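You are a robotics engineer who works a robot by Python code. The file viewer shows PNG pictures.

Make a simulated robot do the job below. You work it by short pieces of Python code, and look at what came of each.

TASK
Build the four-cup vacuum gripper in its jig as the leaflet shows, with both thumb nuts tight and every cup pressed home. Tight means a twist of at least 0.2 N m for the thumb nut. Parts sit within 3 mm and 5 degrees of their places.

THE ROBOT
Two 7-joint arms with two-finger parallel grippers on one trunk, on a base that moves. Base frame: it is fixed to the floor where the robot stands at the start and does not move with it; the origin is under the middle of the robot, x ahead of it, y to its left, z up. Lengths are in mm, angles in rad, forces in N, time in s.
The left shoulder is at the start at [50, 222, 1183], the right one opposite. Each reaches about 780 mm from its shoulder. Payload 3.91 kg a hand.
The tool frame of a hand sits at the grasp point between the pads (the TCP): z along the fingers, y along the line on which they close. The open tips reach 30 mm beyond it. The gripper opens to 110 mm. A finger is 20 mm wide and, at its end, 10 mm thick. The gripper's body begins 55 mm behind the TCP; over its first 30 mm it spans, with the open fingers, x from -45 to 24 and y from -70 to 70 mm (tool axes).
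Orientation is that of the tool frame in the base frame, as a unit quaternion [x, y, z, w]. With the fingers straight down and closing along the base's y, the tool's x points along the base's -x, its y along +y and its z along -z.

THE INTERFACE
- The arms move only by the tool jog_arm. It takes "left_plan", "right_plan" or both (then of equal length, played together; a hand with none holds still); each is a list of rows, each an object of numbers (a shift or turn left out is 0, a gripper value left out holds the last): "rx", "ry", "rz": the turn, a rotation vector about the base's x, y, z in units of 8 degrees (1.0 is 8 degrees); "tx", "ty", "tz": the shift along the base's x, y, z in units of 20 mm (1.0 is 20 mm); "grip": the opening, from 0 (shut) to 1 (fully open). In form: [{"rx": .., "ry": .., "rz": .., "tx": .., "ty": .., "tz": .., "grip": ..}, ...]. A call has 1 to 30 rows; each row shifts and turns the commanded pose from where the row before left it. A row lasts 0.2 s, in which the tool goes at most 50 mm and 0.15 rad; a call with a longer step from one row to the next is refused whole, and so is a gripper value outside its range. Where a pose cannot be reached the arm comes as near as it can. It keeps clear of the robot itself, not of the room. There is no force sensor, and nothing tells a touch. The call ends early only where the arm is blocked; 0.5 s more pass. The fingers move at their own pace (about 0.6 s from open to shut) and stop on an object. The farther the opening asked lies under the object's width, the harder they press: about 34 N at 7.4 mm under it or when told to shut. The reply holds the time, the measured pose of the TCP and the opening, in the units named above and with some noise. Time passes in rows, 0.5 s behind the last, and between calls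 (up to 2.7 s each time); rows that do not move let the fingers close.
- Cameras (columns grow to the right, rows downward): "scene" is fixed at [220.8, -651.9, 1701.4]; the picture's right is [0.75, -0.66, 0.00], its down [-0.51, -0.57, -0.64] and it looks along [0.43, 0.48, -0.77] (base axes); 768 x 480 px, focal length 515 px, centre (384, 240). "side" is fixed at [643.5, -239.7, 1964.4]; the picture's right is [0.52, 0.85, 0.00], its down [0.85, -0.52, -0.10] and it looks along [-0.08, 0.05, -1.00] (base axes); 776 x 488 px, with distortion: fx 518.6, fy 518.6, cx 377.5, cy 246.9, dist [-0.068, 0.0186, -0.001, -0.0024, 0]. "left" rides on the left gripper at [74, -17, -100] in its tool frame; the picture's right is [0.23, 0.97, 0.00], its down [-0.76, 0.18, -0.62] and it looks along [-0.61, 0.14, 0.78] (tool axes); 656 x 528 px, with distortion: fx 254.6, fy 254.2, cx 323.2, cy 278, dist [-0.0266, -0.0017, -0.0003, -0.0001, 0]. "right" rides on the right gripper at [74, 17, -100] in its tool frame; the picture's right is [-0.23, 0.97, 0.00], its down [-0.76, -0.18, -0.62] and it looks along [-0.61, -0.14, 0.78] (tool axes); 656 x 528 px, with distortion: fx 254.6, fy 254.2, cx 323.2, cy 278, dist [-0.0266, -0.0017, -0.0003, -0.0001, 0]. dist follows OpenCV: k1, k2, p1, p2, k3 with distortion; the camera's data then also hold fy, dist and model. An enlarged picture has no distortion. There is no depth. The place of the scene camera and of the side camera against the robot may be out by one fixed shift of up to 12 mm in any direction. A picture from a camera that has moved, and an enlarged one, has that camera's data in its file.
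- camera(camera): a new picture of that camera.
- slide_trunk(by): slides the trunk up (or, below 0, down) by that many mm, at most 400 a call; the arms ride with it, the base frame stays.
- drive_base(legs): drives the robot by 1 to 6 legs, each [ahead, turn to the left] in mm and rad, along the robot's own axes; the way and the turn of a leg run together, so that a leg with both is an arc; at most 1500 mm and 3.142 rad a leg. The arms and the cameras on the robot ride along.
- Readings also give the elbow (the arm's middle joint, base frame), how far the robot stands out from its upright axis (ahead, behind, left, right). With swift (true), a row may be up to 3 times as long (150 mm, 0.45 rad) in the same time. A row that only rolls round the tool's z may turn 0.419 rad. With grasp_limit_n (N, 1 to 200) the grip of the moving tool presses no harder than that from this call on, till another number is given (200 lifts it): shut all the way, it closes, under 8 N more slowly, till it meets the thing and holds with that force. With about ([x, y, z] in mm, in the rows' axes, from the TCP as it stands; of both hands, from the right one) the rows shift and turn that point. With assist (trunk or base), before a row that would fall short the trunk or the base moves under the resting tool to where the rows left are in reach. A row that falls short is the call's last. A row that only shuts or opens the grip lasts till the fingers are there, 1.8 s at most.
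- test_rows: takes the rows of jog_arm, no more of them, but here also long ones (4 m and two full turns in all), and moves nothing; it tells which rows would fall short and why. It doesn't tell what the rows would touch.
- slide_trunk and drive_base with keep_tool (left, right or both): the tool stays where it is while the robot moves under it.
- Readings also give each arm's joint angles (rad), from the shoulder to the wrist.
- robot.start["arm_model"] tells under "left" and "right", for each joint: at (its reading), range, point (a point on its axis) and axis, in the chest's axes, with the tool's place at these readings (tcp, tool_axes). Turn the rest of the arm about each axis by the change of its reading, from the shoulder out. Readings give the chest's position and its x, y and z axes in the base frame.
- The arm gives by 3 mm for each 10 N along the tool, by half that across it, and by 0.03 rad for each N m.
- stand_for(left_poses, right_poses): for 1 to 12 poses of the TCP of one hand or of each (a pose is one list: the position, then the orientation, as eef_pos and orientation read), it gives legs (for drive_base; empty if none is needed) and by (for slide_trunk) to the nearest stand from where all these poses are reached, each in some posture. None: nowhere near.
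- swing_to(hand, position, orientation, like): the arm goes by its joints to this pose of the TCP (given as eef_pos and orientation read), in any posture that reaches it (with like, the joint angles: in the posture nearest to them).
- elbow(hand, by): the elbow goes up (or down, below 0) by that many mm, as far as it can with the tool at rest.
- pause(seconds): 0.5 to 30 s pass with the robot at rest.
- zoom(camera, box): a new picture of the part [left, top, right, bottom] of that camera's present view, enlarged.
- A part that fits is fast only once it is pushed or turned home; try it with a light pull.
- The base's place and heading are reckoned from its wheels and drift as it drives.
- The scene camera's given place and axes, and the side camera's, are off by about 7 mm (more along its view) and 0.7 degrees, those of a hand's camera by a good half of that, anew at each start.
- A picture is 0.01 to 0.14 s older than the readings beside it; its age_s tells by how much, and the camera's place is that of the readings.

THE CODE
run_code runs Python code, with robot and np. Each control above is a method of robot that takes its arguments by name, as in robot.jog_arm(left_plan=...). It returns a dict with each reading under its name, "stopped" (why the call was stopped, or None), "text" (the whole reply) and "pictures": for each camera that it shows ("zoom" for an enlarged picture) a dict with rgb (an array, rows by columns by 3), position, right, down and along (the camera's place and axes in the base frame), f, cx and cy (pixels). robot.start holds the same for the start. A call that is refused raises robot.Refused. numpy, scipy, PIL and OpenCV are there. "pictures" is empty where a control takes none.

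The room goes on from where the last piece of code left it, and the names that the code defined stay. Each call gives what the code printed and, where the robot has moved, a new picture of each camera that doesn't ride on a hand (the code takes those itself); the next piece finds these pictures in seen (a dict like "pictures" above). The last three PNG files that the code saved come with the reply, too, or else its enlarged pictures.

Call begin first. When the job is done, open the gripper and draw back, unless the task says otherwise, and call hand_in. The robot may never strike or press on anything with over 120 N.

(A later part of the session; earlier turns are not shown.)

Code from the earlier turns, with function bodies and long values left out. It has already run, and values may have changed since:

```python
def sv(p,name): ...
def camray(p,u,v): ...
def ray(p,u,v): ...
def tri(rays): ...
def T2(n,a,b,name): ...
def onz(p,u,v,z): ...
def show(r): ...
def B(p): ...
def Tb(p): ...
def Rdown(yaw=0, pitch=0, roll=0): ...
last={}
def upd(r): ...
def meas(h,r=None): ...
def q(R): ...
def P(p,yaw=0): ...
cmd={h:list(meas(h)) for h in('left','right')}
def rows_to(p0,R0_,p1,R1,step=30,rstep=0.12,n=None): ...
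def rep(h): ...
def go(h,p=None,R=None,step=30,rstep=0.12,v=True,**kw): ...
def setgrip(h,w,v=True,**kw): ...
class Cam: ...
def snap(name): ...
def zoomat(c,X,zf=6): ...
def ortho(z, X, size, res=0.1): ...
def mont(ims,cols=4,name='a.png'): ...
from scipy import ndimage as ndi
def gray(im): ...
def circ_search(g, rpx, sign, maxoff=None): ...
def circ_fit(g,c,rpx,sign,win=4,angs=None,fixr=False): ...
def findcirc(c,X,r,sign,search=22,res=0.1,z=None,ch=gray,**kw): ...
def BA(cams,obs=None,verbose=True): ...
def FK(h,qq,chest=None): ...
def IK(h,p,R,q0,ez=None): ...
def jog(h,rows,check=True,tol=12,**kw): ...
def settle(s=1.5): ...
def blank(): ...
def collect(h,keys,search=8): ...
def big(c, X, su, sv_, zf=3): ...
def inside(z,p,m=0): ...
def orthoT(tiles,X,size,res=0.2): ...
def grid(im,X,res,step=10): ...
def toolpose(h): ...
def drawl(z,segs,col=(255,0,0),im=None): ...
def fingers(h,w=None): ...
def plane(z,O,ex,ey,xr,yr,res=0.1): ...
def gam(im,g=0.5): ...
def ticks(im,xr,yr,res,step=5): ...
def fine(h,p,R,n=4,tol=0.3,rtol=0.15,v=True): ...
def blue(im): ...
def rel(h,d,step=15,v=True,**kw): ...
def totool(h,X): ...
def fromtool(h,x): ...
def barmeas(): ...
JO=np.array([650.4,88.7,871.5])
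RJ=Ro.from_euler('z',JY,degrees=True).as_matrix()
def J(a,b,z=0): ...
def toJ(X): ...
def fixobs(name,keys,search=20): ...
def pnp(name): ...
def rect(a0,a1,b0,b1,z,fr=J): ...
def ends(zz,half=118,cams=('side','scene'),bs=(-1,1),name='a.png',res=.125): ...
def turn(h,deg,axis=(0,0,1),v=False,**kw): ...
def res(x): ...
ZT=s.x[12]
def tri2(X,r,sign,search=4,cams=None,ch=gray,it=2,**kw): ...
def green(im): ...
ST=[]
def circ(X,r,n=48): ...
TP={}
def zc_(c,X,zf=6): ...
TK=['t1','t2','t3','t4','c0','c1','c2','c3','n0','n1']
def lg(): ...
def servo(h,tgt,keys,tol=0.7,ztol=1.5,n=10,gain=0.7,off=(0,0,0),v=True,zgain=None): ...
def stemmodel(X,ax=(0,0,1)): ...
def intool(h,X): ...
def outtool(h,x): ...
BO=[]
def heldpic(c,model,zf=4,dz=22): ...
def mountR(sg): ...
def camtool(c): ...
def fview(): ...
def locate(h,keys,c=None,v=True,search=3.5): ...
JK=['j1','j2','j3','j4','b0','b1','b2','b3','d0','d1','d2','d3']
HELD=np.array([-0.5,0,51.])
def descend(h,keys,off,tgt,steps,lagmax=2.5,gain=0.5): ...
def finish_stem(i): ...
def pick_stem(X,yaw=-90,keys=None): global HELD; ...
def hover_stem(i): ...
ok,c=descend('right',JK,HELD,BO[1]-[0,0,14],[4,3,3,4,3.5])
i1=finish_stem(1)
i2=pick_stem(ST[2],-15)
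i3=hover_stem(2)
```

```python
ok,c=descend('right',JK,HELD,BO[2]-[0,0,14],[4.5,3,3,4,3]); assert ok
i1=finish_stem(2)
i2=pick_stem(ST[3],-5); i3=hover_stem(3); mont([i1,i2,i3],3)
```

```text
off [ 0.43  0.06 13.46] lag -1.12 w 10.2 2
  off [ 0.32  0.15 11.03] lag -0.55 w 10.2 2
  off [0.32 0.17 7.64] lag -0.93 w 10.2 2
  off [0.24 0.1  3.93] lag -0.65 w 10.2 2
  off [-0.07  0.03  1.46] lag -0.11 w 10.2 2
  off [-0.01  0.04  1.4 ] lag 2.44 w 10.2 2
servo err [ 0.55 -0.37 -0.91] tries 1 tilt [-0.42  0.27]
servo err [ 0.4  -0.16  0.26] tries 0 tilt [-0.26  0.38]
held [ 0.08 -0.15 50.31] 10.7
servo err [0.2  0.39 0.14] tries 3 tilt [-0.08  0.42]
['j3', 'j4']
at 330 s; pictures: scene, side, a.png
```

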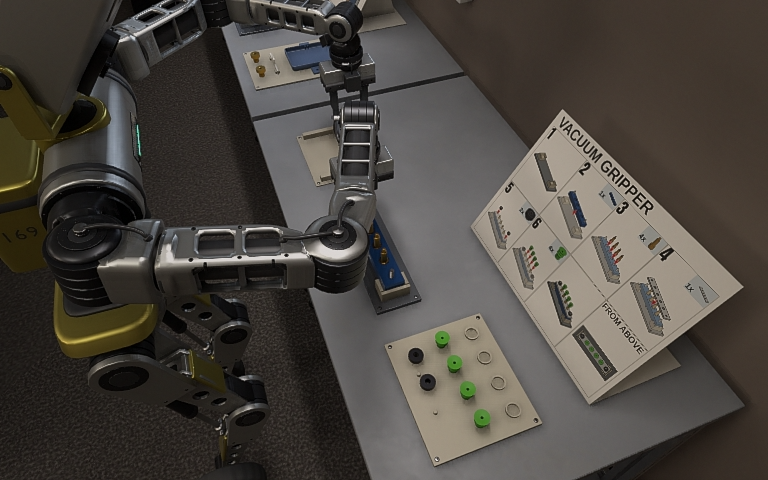

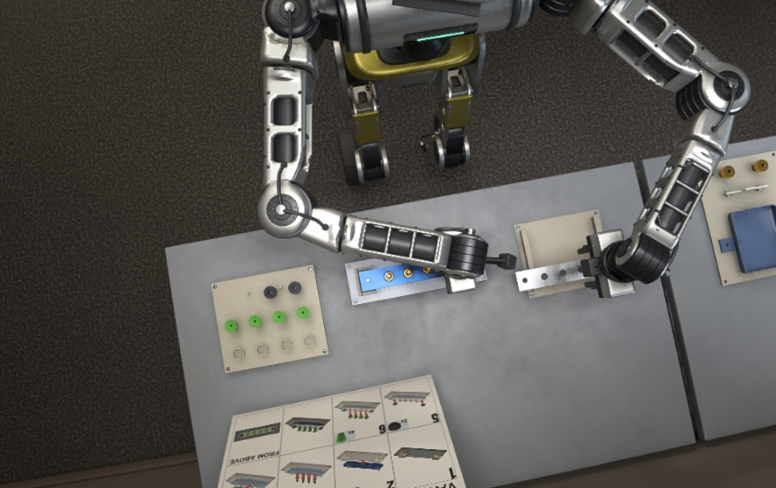

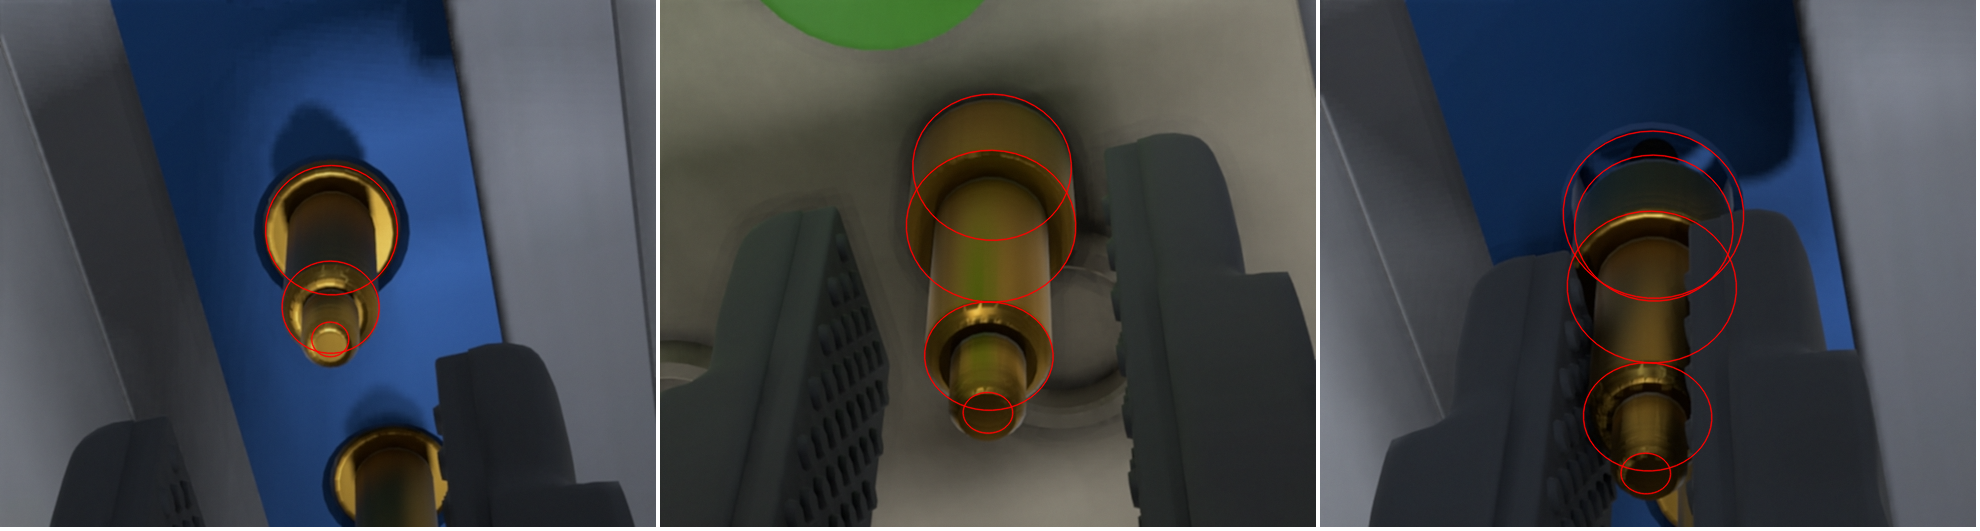

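```python
ok,c=descend('right',JK,HELD,BO[3]+[0,1.0,-14],[3.5,3,3,4,4]); assert ok
i1=finish_stem(3)
go('right',[650,100,1020],v=False); go('right',[470,-260,1050],Rdown(-60),v=False); settle(1)
cams=[snap('side'),snap('scene')]; ims=[]; SP=[]
for i in range(4):
    X,o,e=tri2(BO[i]+[0,0,34],2.2,-1,2,cams); SP.append(X); print(toJ(X),e[0].round(2))
mont([i1,zoomat(cams[1],J(0,0,40),4.5).rgb],2)
```

```text
off [-0.14 -0.56 14.72] lag 0.08 w 10.7 2
  off [-0.02 -0.54 11.35] lag -0.29 w 10.7 2
  off [0.26 0.4  8.08] lag -0.56 w 10.7 2
  off [0.27 0.4  4.09] lag -0.55 w 10.7 2
  off [-0.43  0.08  0.81] lag 0.17 w 10.7 2
  off [-0.43  1.05 -0.04] lag 1.64 w 10.7 2
[  0.23 -58.86  68.86] 0.2
[  0.44 -19.14  69.05] 0.21
[-0.15 20.2  69.27] 0.17
[-0.53 60.7  69.56] 0.21
at 346 s; pictures: scene, side, a.png
```

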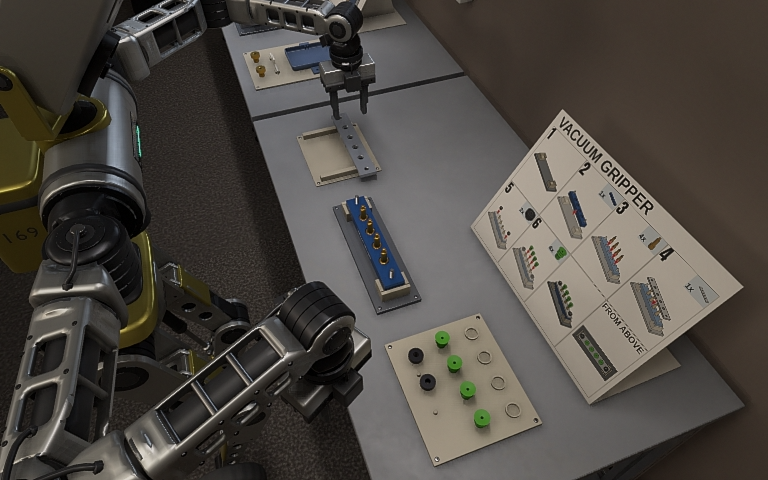

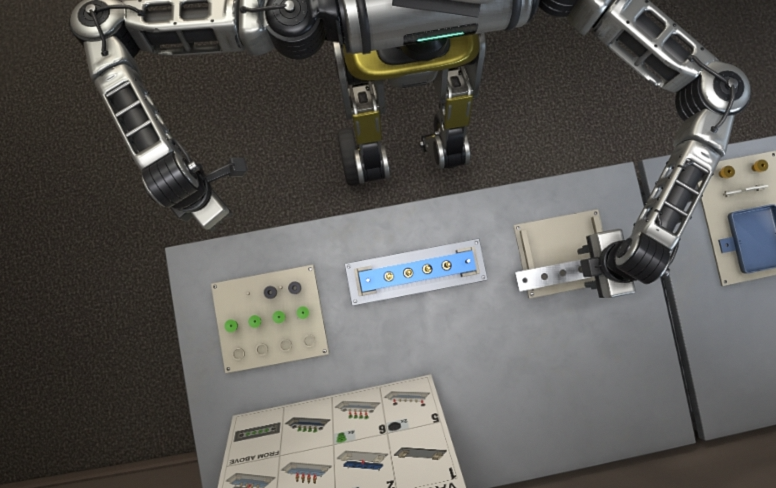

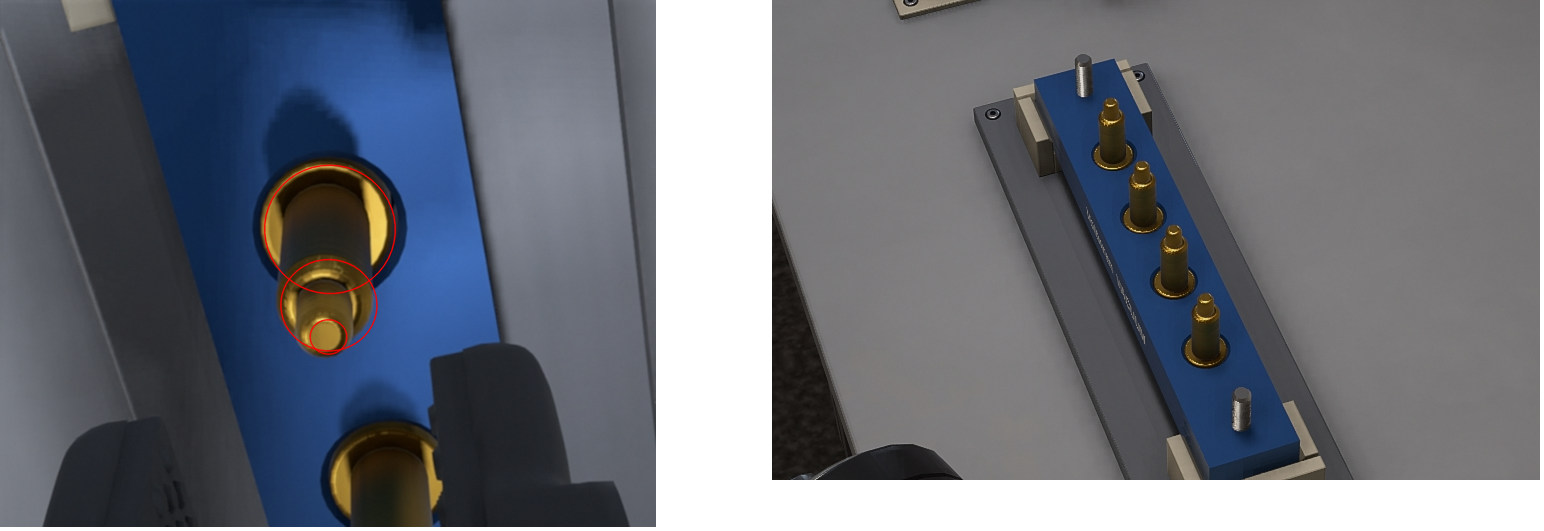

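```python
cs=cams[0]
SD=[]
for b in(-102,102):
    X,o,e=tri2(J(0,b,58),3.1,[-1,0] ,2,cams) if False else (None,None,None)
    o=findcirc(cs,J(0,b,58),3.1,-1,2); print('stud',toJ(o['X']),o['r'],o['fr']); SD.append(o['X'])
go('left',[709,412,975],Rdown(-90.3),step=15); settle(1)
LK=['r1','r2','r3','r4']
p,c=locate('left',LK)
tl=big(c,[709,412,888],50,240,4)
for t in tl: t.p0=c.p0; t.R0=c.R0
im=grid(orthoT(tl,[709,412,888],(60,260),0.2),[709,412,888],.2)
ts=big(snap('side'),[709,412,888],50,240,6); im2=grid(orthoT(ts,[709,412,888],(60,260),0.2),[709,412,888],.2)
mont([im,im2],1)
for d in(-102,-60,-20,20,60,102):
    r_=7.5 if abs(d)<100 else 5.5; X=[709+.005*d,412+d,888]
    try:
        o=findcirc(c,X,r_,0 if False else 1,4,z=zc_(c,X)); print(d,o['X'],round(o['r'],2),o['fr'],round(o['s'],2))
    except Exception as e: print(d,'-')
```

```text
stud [   0.44 -101.31   58.  ] 3.0692772570904 0.9444444444444444
stud [ -0.08 102.39  58.  ] 3.051908802865034 0.9222222222222223
left T[710.53 411.12 973.3 ] err[ 1.53 -0.88 -1.7 ] rerr[ 0.12 -0.22 -0.24] w=53.7 q=[1.536, 0.738, -1.588, 1.429, 1.546, -1.527, -0.88] t=347.2
loc ['r3', 'r4'] TCP [712.71 408.16 975.5 ] corr [-0.97 -1.3   1.59] [-0.11  0.    0.1 ] true-cmd [ 3.71 -3.84  0.5 ] res 0.03
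-102 [710.46 307.39 888.  ] 5.49 0.35555555555555557 0.17
-60 [711.28 352.09 888.  ] 7.7 0.43333333333333335 0.29
-20 [710.56 390.43 888.  ] 7.52 0.32222222222222224 0.3
20 [711.51 429.25 888.  ] 7.47 0.3111111111111111 0.27
60 [710.77 468.07 888.  ] 7.59 0.26666666666666666 0.3
102 [711.12 510.07 888.  ] 5.42 0.2111111111111111 0.07
at 348 s; pictures: scene, side, a.png
```

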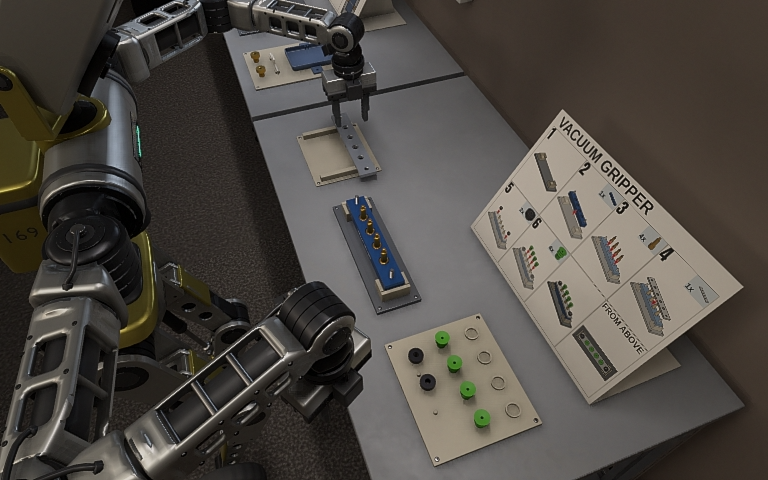

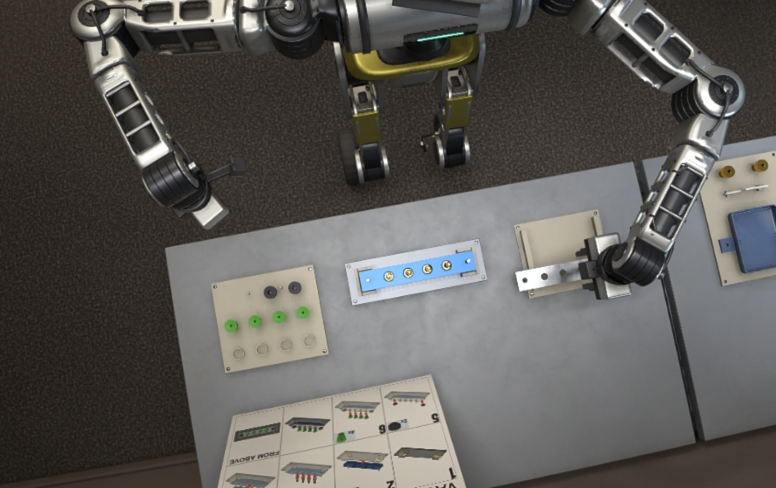

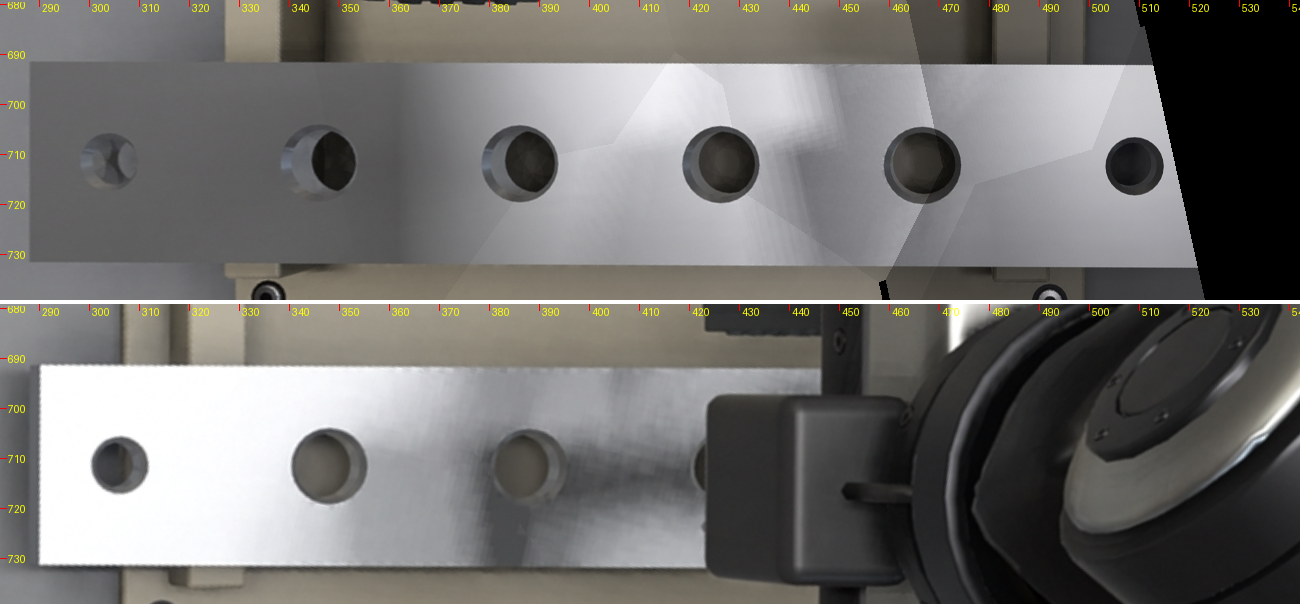

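```python
PL=np.array([711.8,407.3,889.8])
rel('left',[-1,-1,-40],12,v=False); settle(.5)
c=servo('left',[PL[0],PL[1],935],LK,tol=1.0); print(TP['leftk'])
rel('left',[0,0,-23.5],8,v=False); settle(.5)
p,c=locate('left',LK)
cc=snap('scene'); z=zoomat(cc,PL+[-10,0,5],9)
mont([c.rgb,gam(z.rgb,.7)],2)
```

```text
servo err [-0.92  0.02  1.01] tries 0 tilt [0.26 0.09]
['r3', 'r4']
loc ['r3'] TCP [712.   406.79 909.06] corr [ 0.91 -0.51  0.08] [-0.01 -0.01 -0.  ] true-cmd [ 4.   -4.21 -2.44] res 0.0
at 351 s; pictures: scene, side, a.png
```

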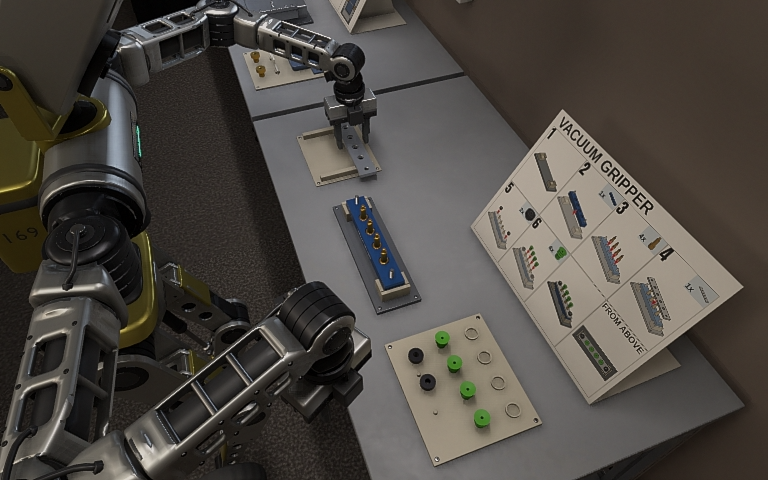

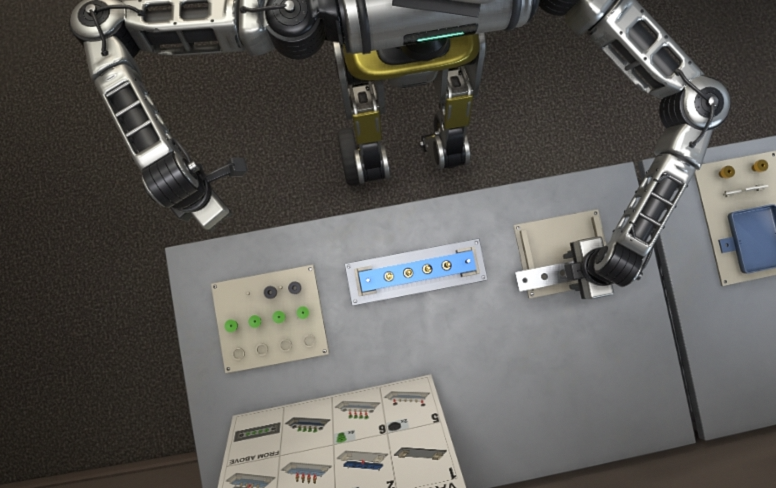

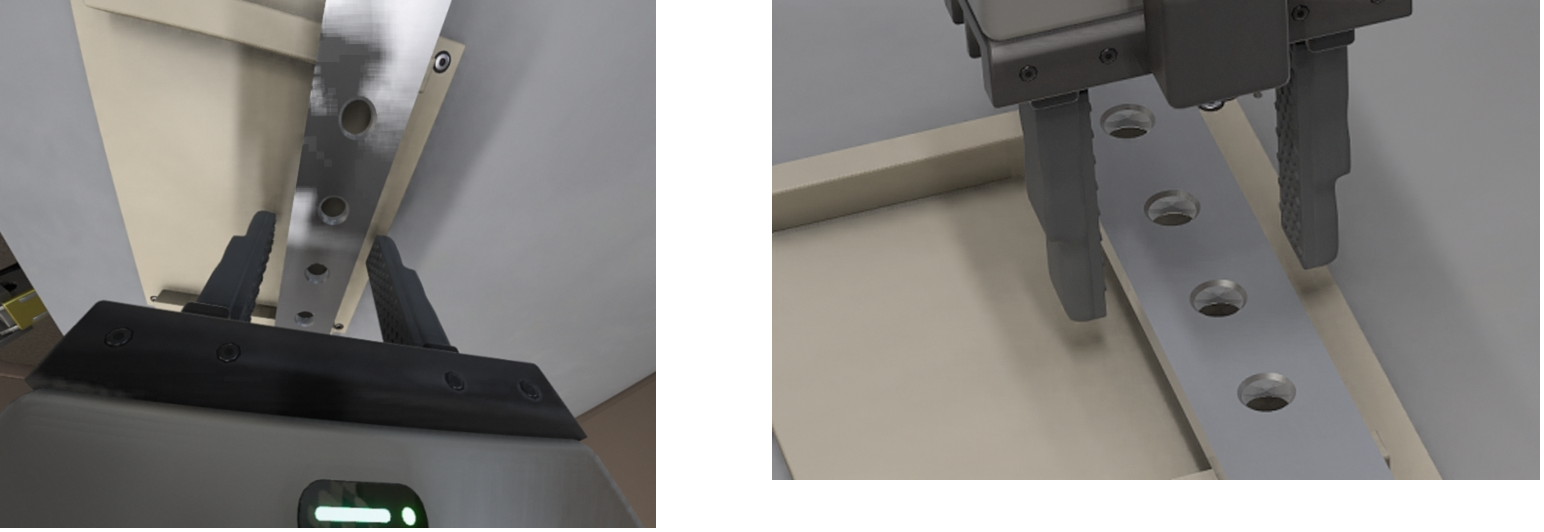

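```python
def vface(z,v0,ur,zr):
    im=plane(z,[0,v0,0],[1,0,0],[0,0,-1],ur,(-zr[1],-zr[0])); return ticks(gam(im,.6),ur,(-zr[1],-zr[0]),.1)
z=zoomat(cc,PL+[0,-10,0],10)
i1=vface(z,396.8,(665,760),(865,905))
z2=zoomat(cc,PL+[0,-118,0],10); i2=vface(z2,PL[1]-118,(665,760),(865,905))
mont([i1,i2],1)
```

```text
at 351 s; pictures: a.png
```

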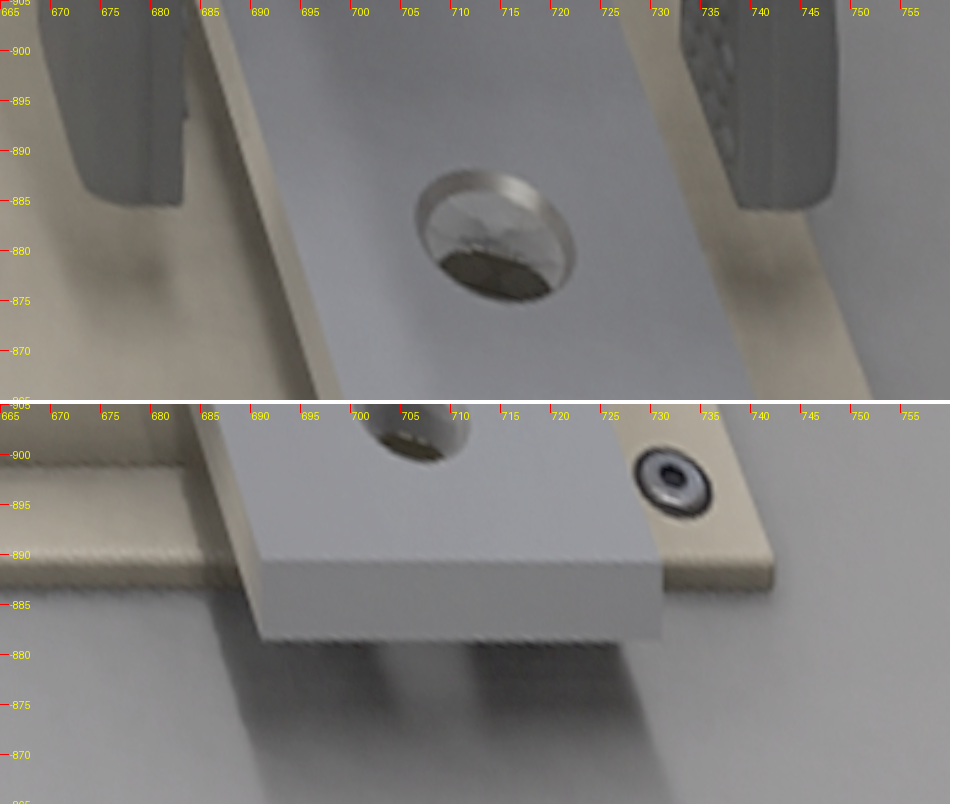

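```python
rel('left',[0,0,-1.2]); settle(.5)
setgrip('left',0); settle(.5)
c0=snap('left')
cc=snap('scene'); i1=vface(zoomat(cc,PL+[0,-10,0],10),398,(665,760),(865,905))
rel('left',[0,0,10],4); settle(.5); c1=snap('left')
cc=snap('scene'); i2=vface(zoomat(cc,PL+[0,-118,10],10),PL[1]-118,(665,760),(875,915))
mont([i1,i2],1); mont([c0.rgb,c1.rgb],2,'b.png')
```

```text
left T[709.76 409.21 908.8 ] err[ 1.76 -1.79 -1.5 ] rerr[ 0.12 -0.22 -0.24] w=53.7 q=[1.414, 0.717, -1.611, 1.393, 1.475, -1.408, -0.885] t=351.7
left T[709.4  408.76 908.7 ] err[ 1.4  -2.24 -1.6 ] rerr[ 0.12 -0.22 -0.24] w=39.4 q=[1.414, 0.717, -1.611, 1.395, 1.473, -1.408, -0.883] t=353.2
left T[710.1  409.99 918.4 ] err[ 2.1  -1.01 -1.9 ] rerr[ 0.06 -0.32 -0.24] w=39.4 q=[1.429, 0.723, -1.6, 1.407, 1.48, -1.429, -0.88] t=354.6
at 355 s; pictures: scene, side, a.png, b.png
```

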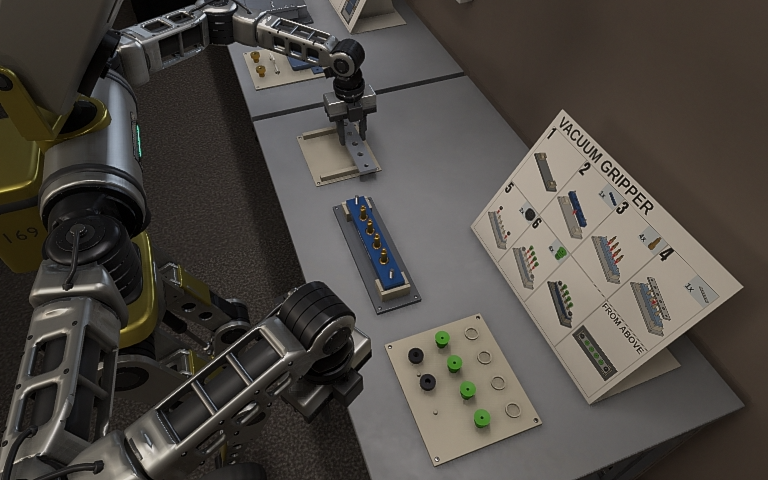

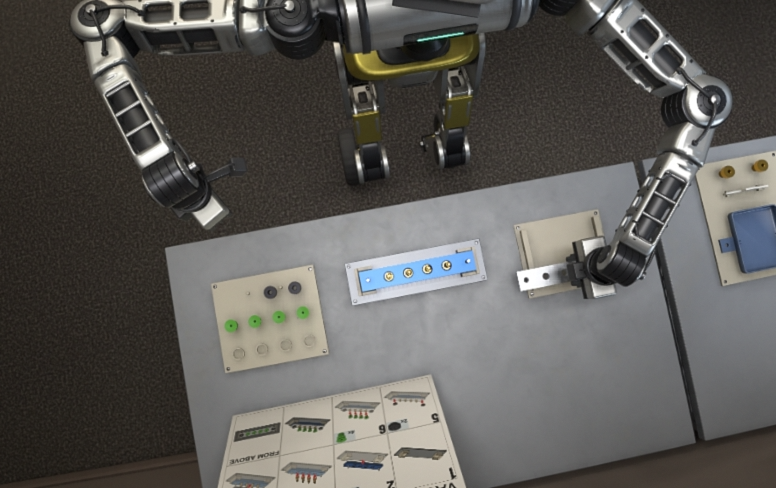

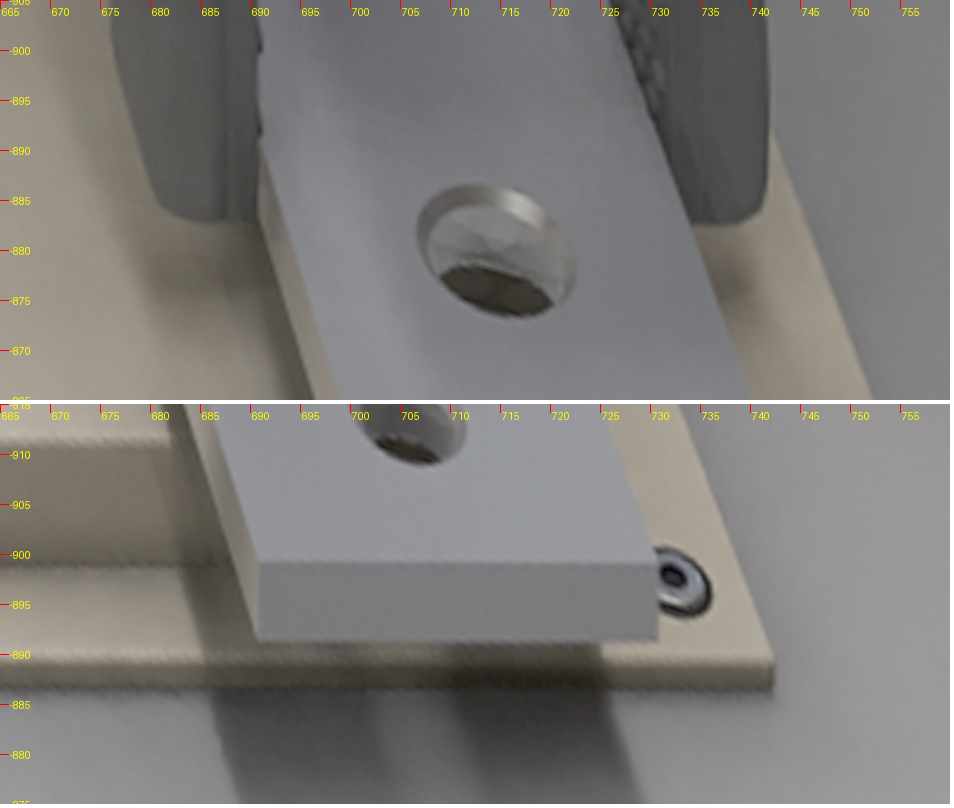

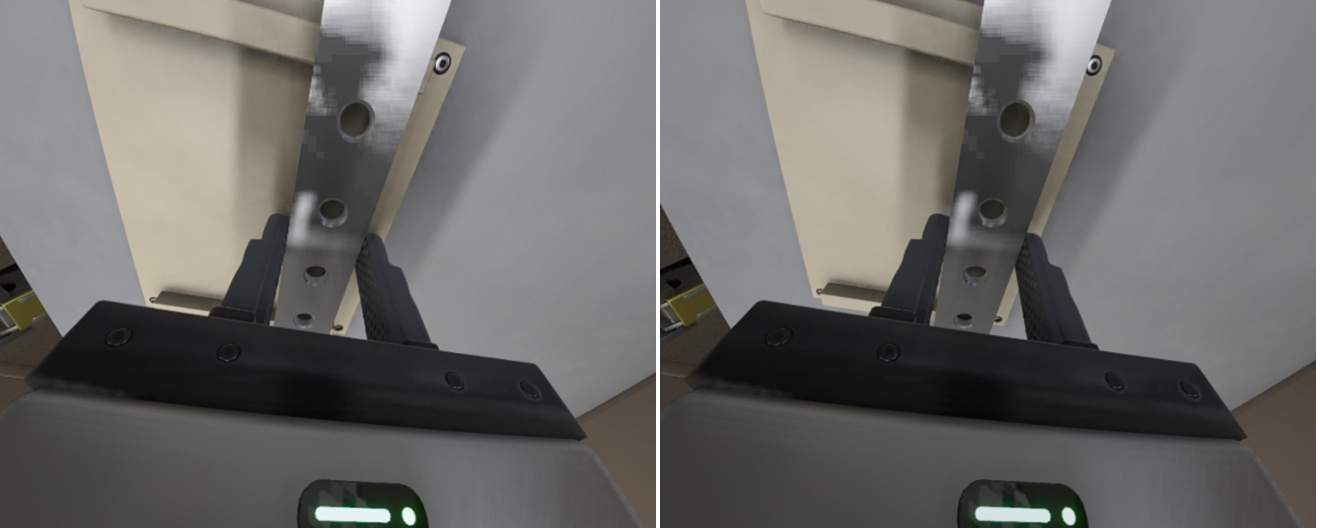

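```python
rel('left',[0,0,78],15,v=False)
go('left',[647.5,92,998],step=20,v=False)
go('left',[647.5,92,975],step=8); settle(1)
def ends2(zz,name='a.png'):
    ends(zz,name=name)
zt=Tb(cmd['left'][0])[2]-20.8-JO[2]; print(zt); ends(zt)
c=snap('left'); sv({'rgb':c.rgb},'b.png')
```

```text
left T[649.45  91.27 974.3 ] err[ 1.95 -0.73 -0.7 ] rerr[ 0.12 -0.22 -0.24] w=39.4 q=[1.518, -0.058, -1.588, 1.18, 1.524, -1.539, -0.333] t=362.0
82.69999999999982
at 363 s; pictures: scene, side, a.png, b.png
```

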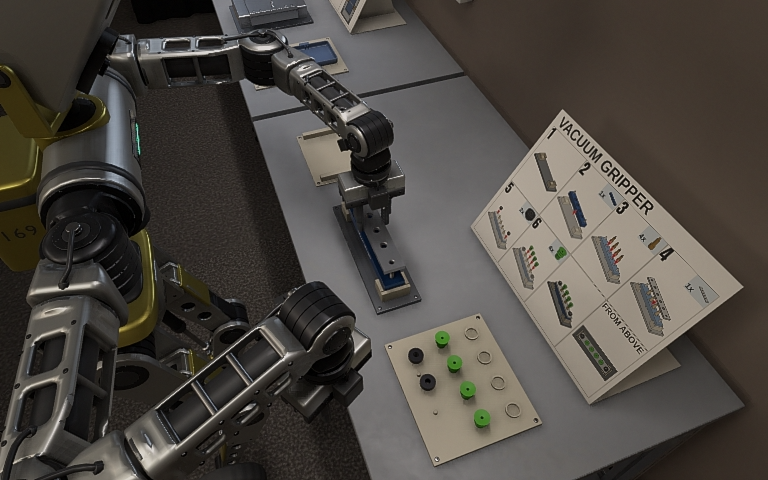

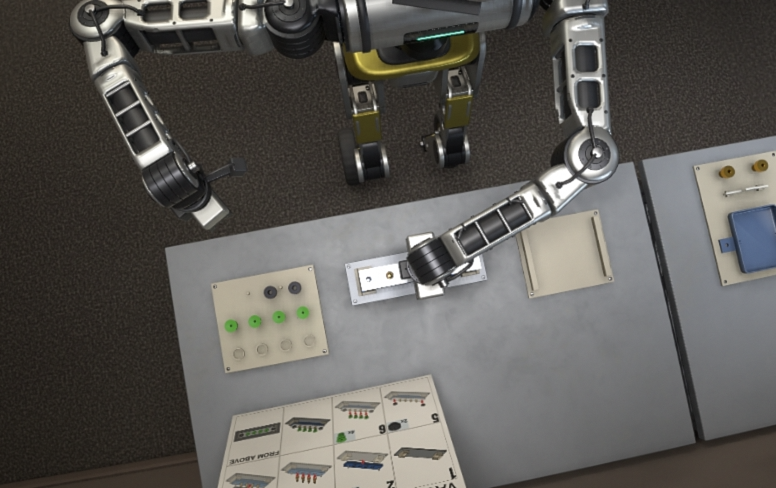

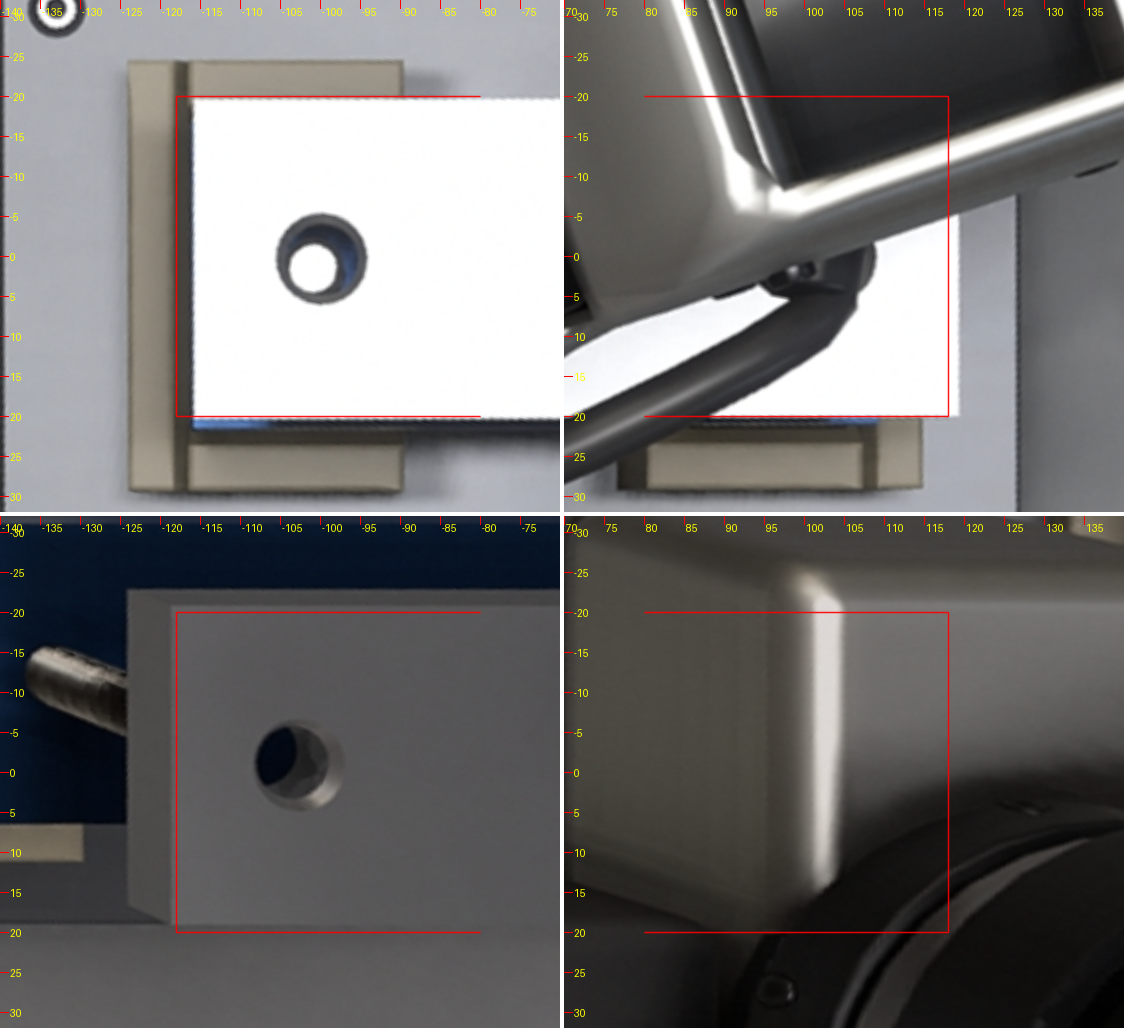

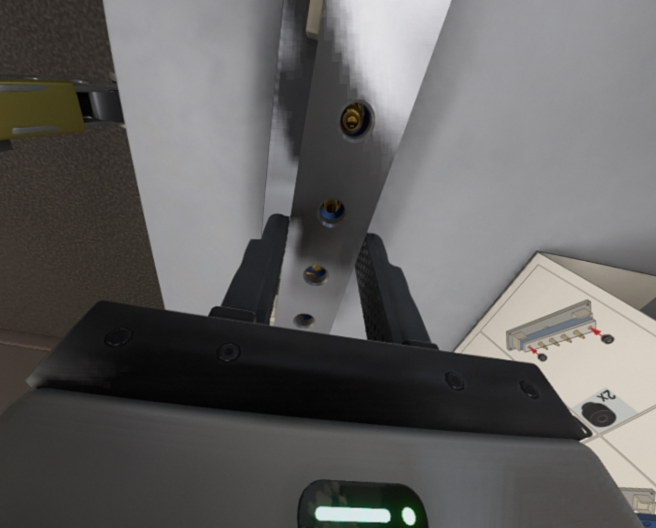

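```python
def platepos(zt):
    cs=snap('side'); cc=snap('scene')
    o=findcirc(cs,J(0,-101.5,zt),5.7,1,3); a=toJ(o['X'])
    z=zoomat(cc,J(0,-118,zt),7); g=gray(plane(z,J(0,0,zt),RJ[:,1],RJ[:,0],(-124,-110),(-14,14))).mean(0)
    d=np.gradient(ndi.gaussian_filter1d(g,1.5)); k=np.argmax(d[10:-5])+10; ve=-124+k*.1
    z2=zoomat(cs,J(10,112,zt),7); g=gray(plane(z2,J(0,0,zt),RJ[:,1],RJ[:,0],(110,116),(14,26))).mean(1)
    d2=np.gradient(ndi.gaussian_filter1d(g,1.5)); u2=14+np.argmin(d2)*.1-20
    dz=(ve-(a[1]-16))/0.67
    print('plate -v hole',a[:2],'+v end u',round(u2,2),'top z',round(zt+dz,2),'cmd z',round(Tb(cmd['left'][0])[2]-20.8-JO[2],2),'edge',d.max().round(1),'w',last['left_grip_width'])
    return a,u2,zt+dz
a,u2,zt=platepos(79)
rel('left',[-.1,-1.4,-3],2,v=False); settle(.5); a,u2,zt=platepos(zt-3)
rel('left',[0,0,-3],2,v=False); settle(.5); a,u2,zt=platepos(zt-3)
blank()
```

```text
plate -v hole [  0.11 -99.96] +v end u 0.0 top z 70.44 cmd z 82.7 edge 8.2 w 39.4
plate -v hole [  -0.71 -101.38] +v end u -0.5 top z 69.19 cmd z 79.7 edge 8.1 w 39.4
plate -v hole [  -0.29 -101.32] +v end u -0.1 top z 65.48 cmd z 76.7 edge 8.6 w 39.4
at 365 s; pictures: scene, side, z.png
```

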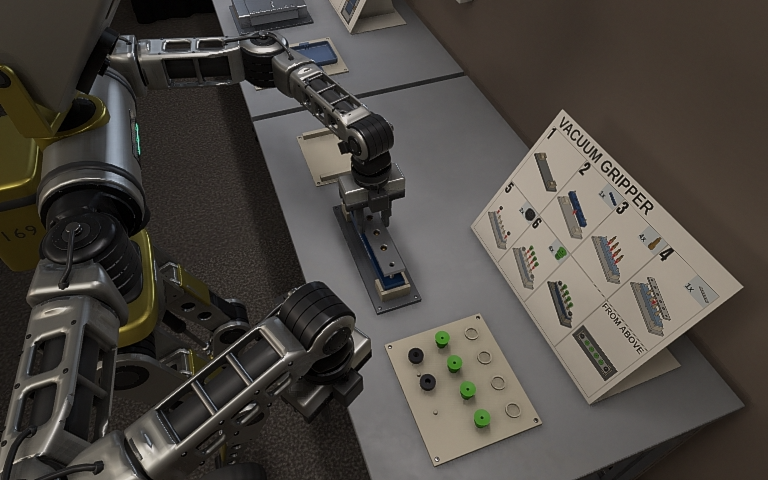

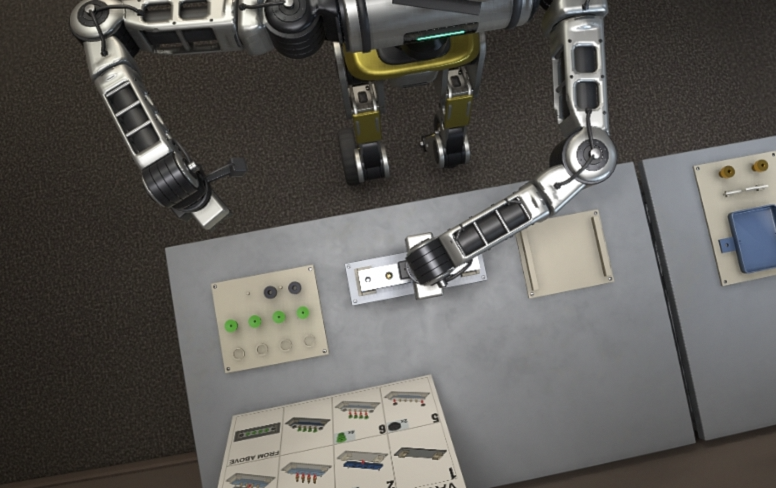

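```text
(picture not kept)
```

```python
def platepos(zb):
    cs=snap('side'); cc=snap('scene'); zt=zb+8
    o=findcirc(cs,J(0,-101.5,zt),5.7,1,3); a=toJ(o['X'])
    z=zoomat(cc,J(0,-118,zb),7); g=gray(plane(z,J(0,0,zb),RJ[:,1],RJ[:,0],(-122,-112),(-14,14))).mean(0)
    d=np.gradient(ndi.gaussian_filter1d(g,1.5)); k=np.argmax(d[5:-5])+5; ve=-122+k*.1
    z2=zoomat(cs,J(10,112,zt),7); g=gray(plane(z2,J(0,0,zt),RJ[:,1],RJ[:,0],(110,116),(14,26))).mean(1)
    d2=np.gradient(ndi.gaussian_filter1d(g,1.5)); u2=14+np.argmin(d2)*.1-20
    dz=(ve-(a[1]-16))/0.67; zc=Tb(cmd['left'][0])[2]-28.8-JO[2]
    print('hole',a[:2],'+v end u',round(u2,2),'bottom z',round(zb+dz,2),'cmd z',round(zc,2),'lag',round(zb+dz-zc,2),'edge',d.max().round(1),'w',last['left_grip_width'],'rep z',round(last['left_eef_pos'][2]-28.8-JO[2],1))
    return a,u2,zb+dz,zb+dz-zc
zb=65.5; a,u2,zb,lag=platepos(zb)
for s in(3,2,2,2,2,3):
    e=np.array([((0.44-a[0])+(-0.08-u2))/2,-101.3-a[1],0])*0.6
    rel('left',e+[0,0,-s],2,v=False); settle(.5); a,u2,zb,lag=platepos(zb-s)
    if lag>-0.5: print('blocked?'); break
ends(zb+8,cams=('side',)); c=snap('left'); mont([c.rgb,zoomat(snap('scene'),J(0,-50,50),7).rgb],2,'b.png')
```

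```text
hole [  -0.01 -101.22] +v end u 0.0 bottom z 65.37 cmd z 68.7 lag -3.33 edge 8.7 w 39.4 rep z 68.0
hole [   0.08 -101.31] +v end u 0.2 bottom z 62.54 cmd z 65.7 lag -3.16 edge 8.1 w 39.4 rep z 65.0
hole [   0.11 -101.34] +v end u 0.2 bottom z 61.04 cmd z 63.7 lag -2.66 edge 8.6 w 39.4 rep z 62.6
hole [   0.28 -101.38] +v end u 0.4 bottom z 58.57 cmd z 61.7 lag -3.13 edge 8.9 w 39.4 rep z 60.3
hole [   0.36 -101.36] +v end u 0.4 bottom z 56.35 cmd z 59.7 lag -3.35 edge 10.1 w 39.4 rep z 57.5
hole [  -0.35 -100.99] +v end u -0.3 bottom z 54.94 cmd z 57.7 lag -2.76 edge 10.3 w 39.4 rep z 55.8
hole [  -0.36 -101.76] +v end u -0.3 bottom z 51.59 cmd z 54.7 lag -3.11 edge 9.9 w 39.4 rep z 52.8
at 373 s; pictures: scene, side, a.png, b.png
```

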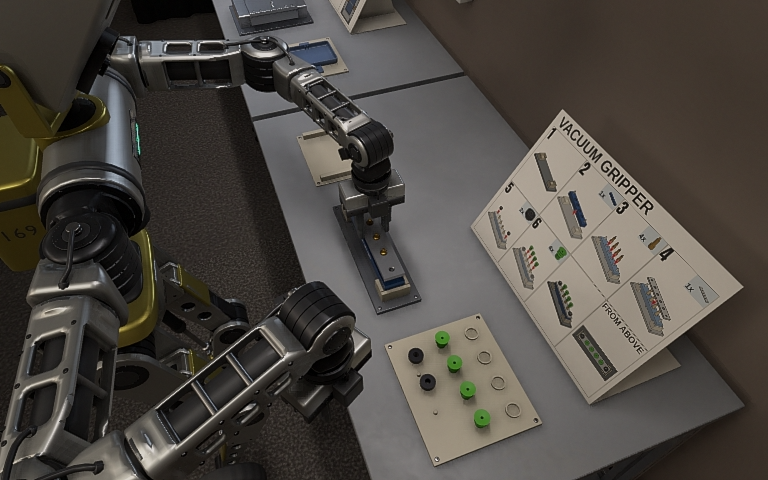

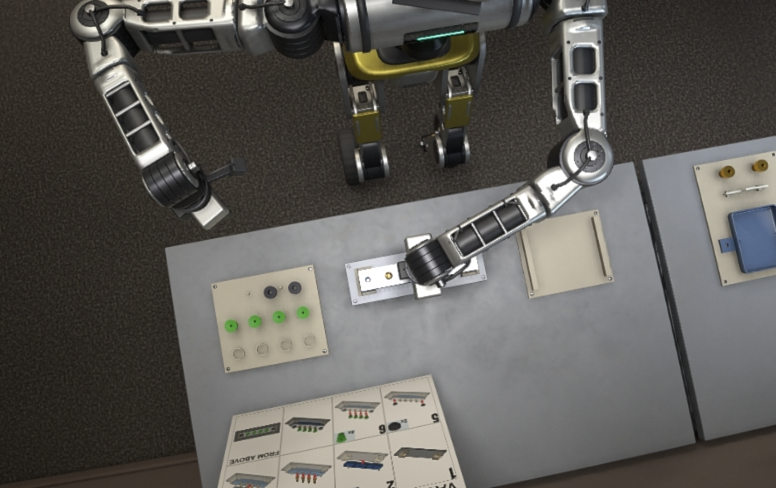

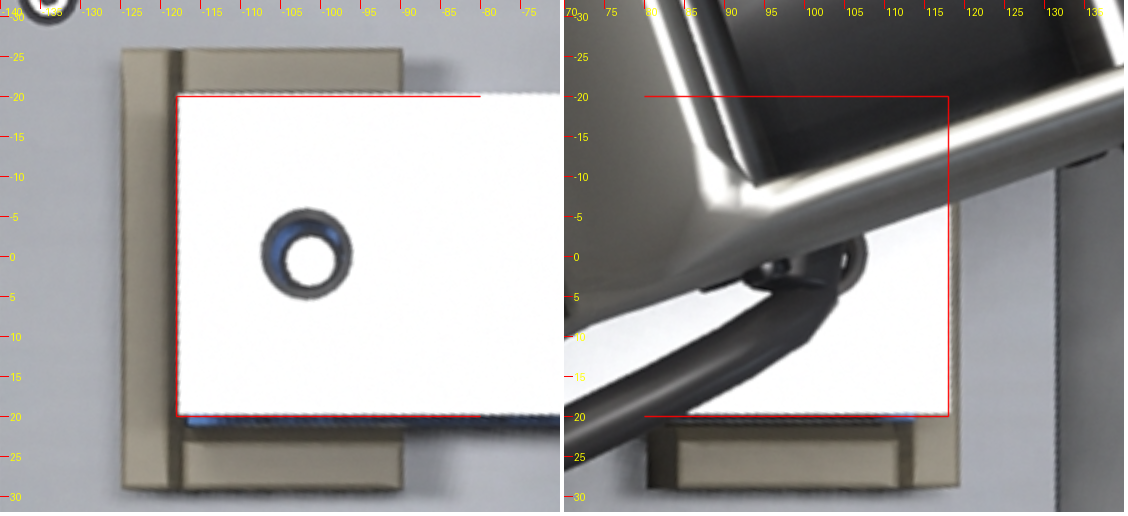

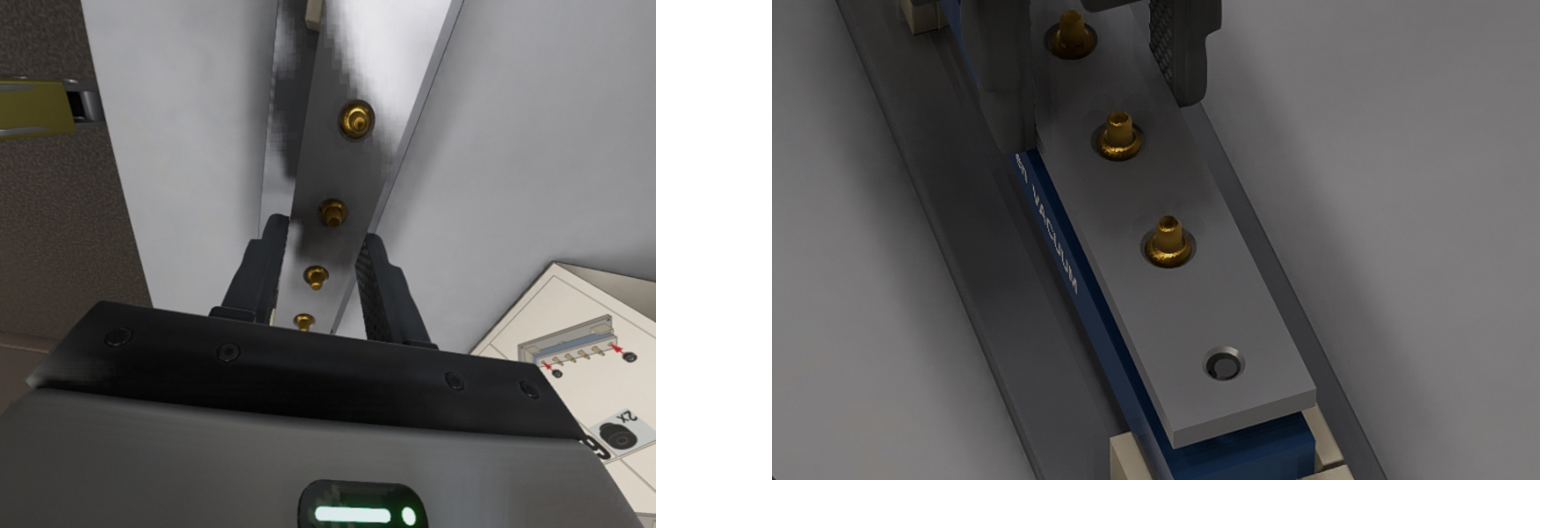

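```python
for s in(4,4,4,3,1.5):
    e=np.array([((0.44-a[0])+(-0.08-u2))/2,-101.3-a[1],0])*0.5
    rel('left',e+[0,0,-s],2,v=False); settle(.5); a,u2,zb,lag=platepos(max(zb-s,36))
    if lag>-0.5: print('blocked?'); break
c=snap('left'); mont([c.rgb,zoomat(snap('scene'),J(0,-50,50),7).rgb],2,'b.png')
```

```text
hole [   0.27 -101.8 ] +v end u 0.3 bottom z 47.44 cmd z 50.7 lag -3.26 edge 9.9 w 39.4 rep z 48.9
hole [   0.45 -101.6 ] +v end u 0.5 bottom z 44.04 cmd z 46.7 lag -2.66 edge 10.2 w 39.4 rep z 45.9
hole [  -0.23 -101.24] +v end u -0.2 bottom z 40.24 cmd z 42.7 lag -2.46 edge 10.6 w 39.4 rep z 41.7
hole [  -0.14 -101.23] +v end u 0.0 bottom z 37.44 cmd z 39.7 lag -2.26 edge 10.6 w 39.4 rep z 39.3
hole [   0.17 -101.11] +v end u 0.3 bottom z 35.12 cmd z 38.2 lag -3.08 edge 8.9 w 39.4 rep z 35.6
at 379 s; pictures: scene, side, b.png
```

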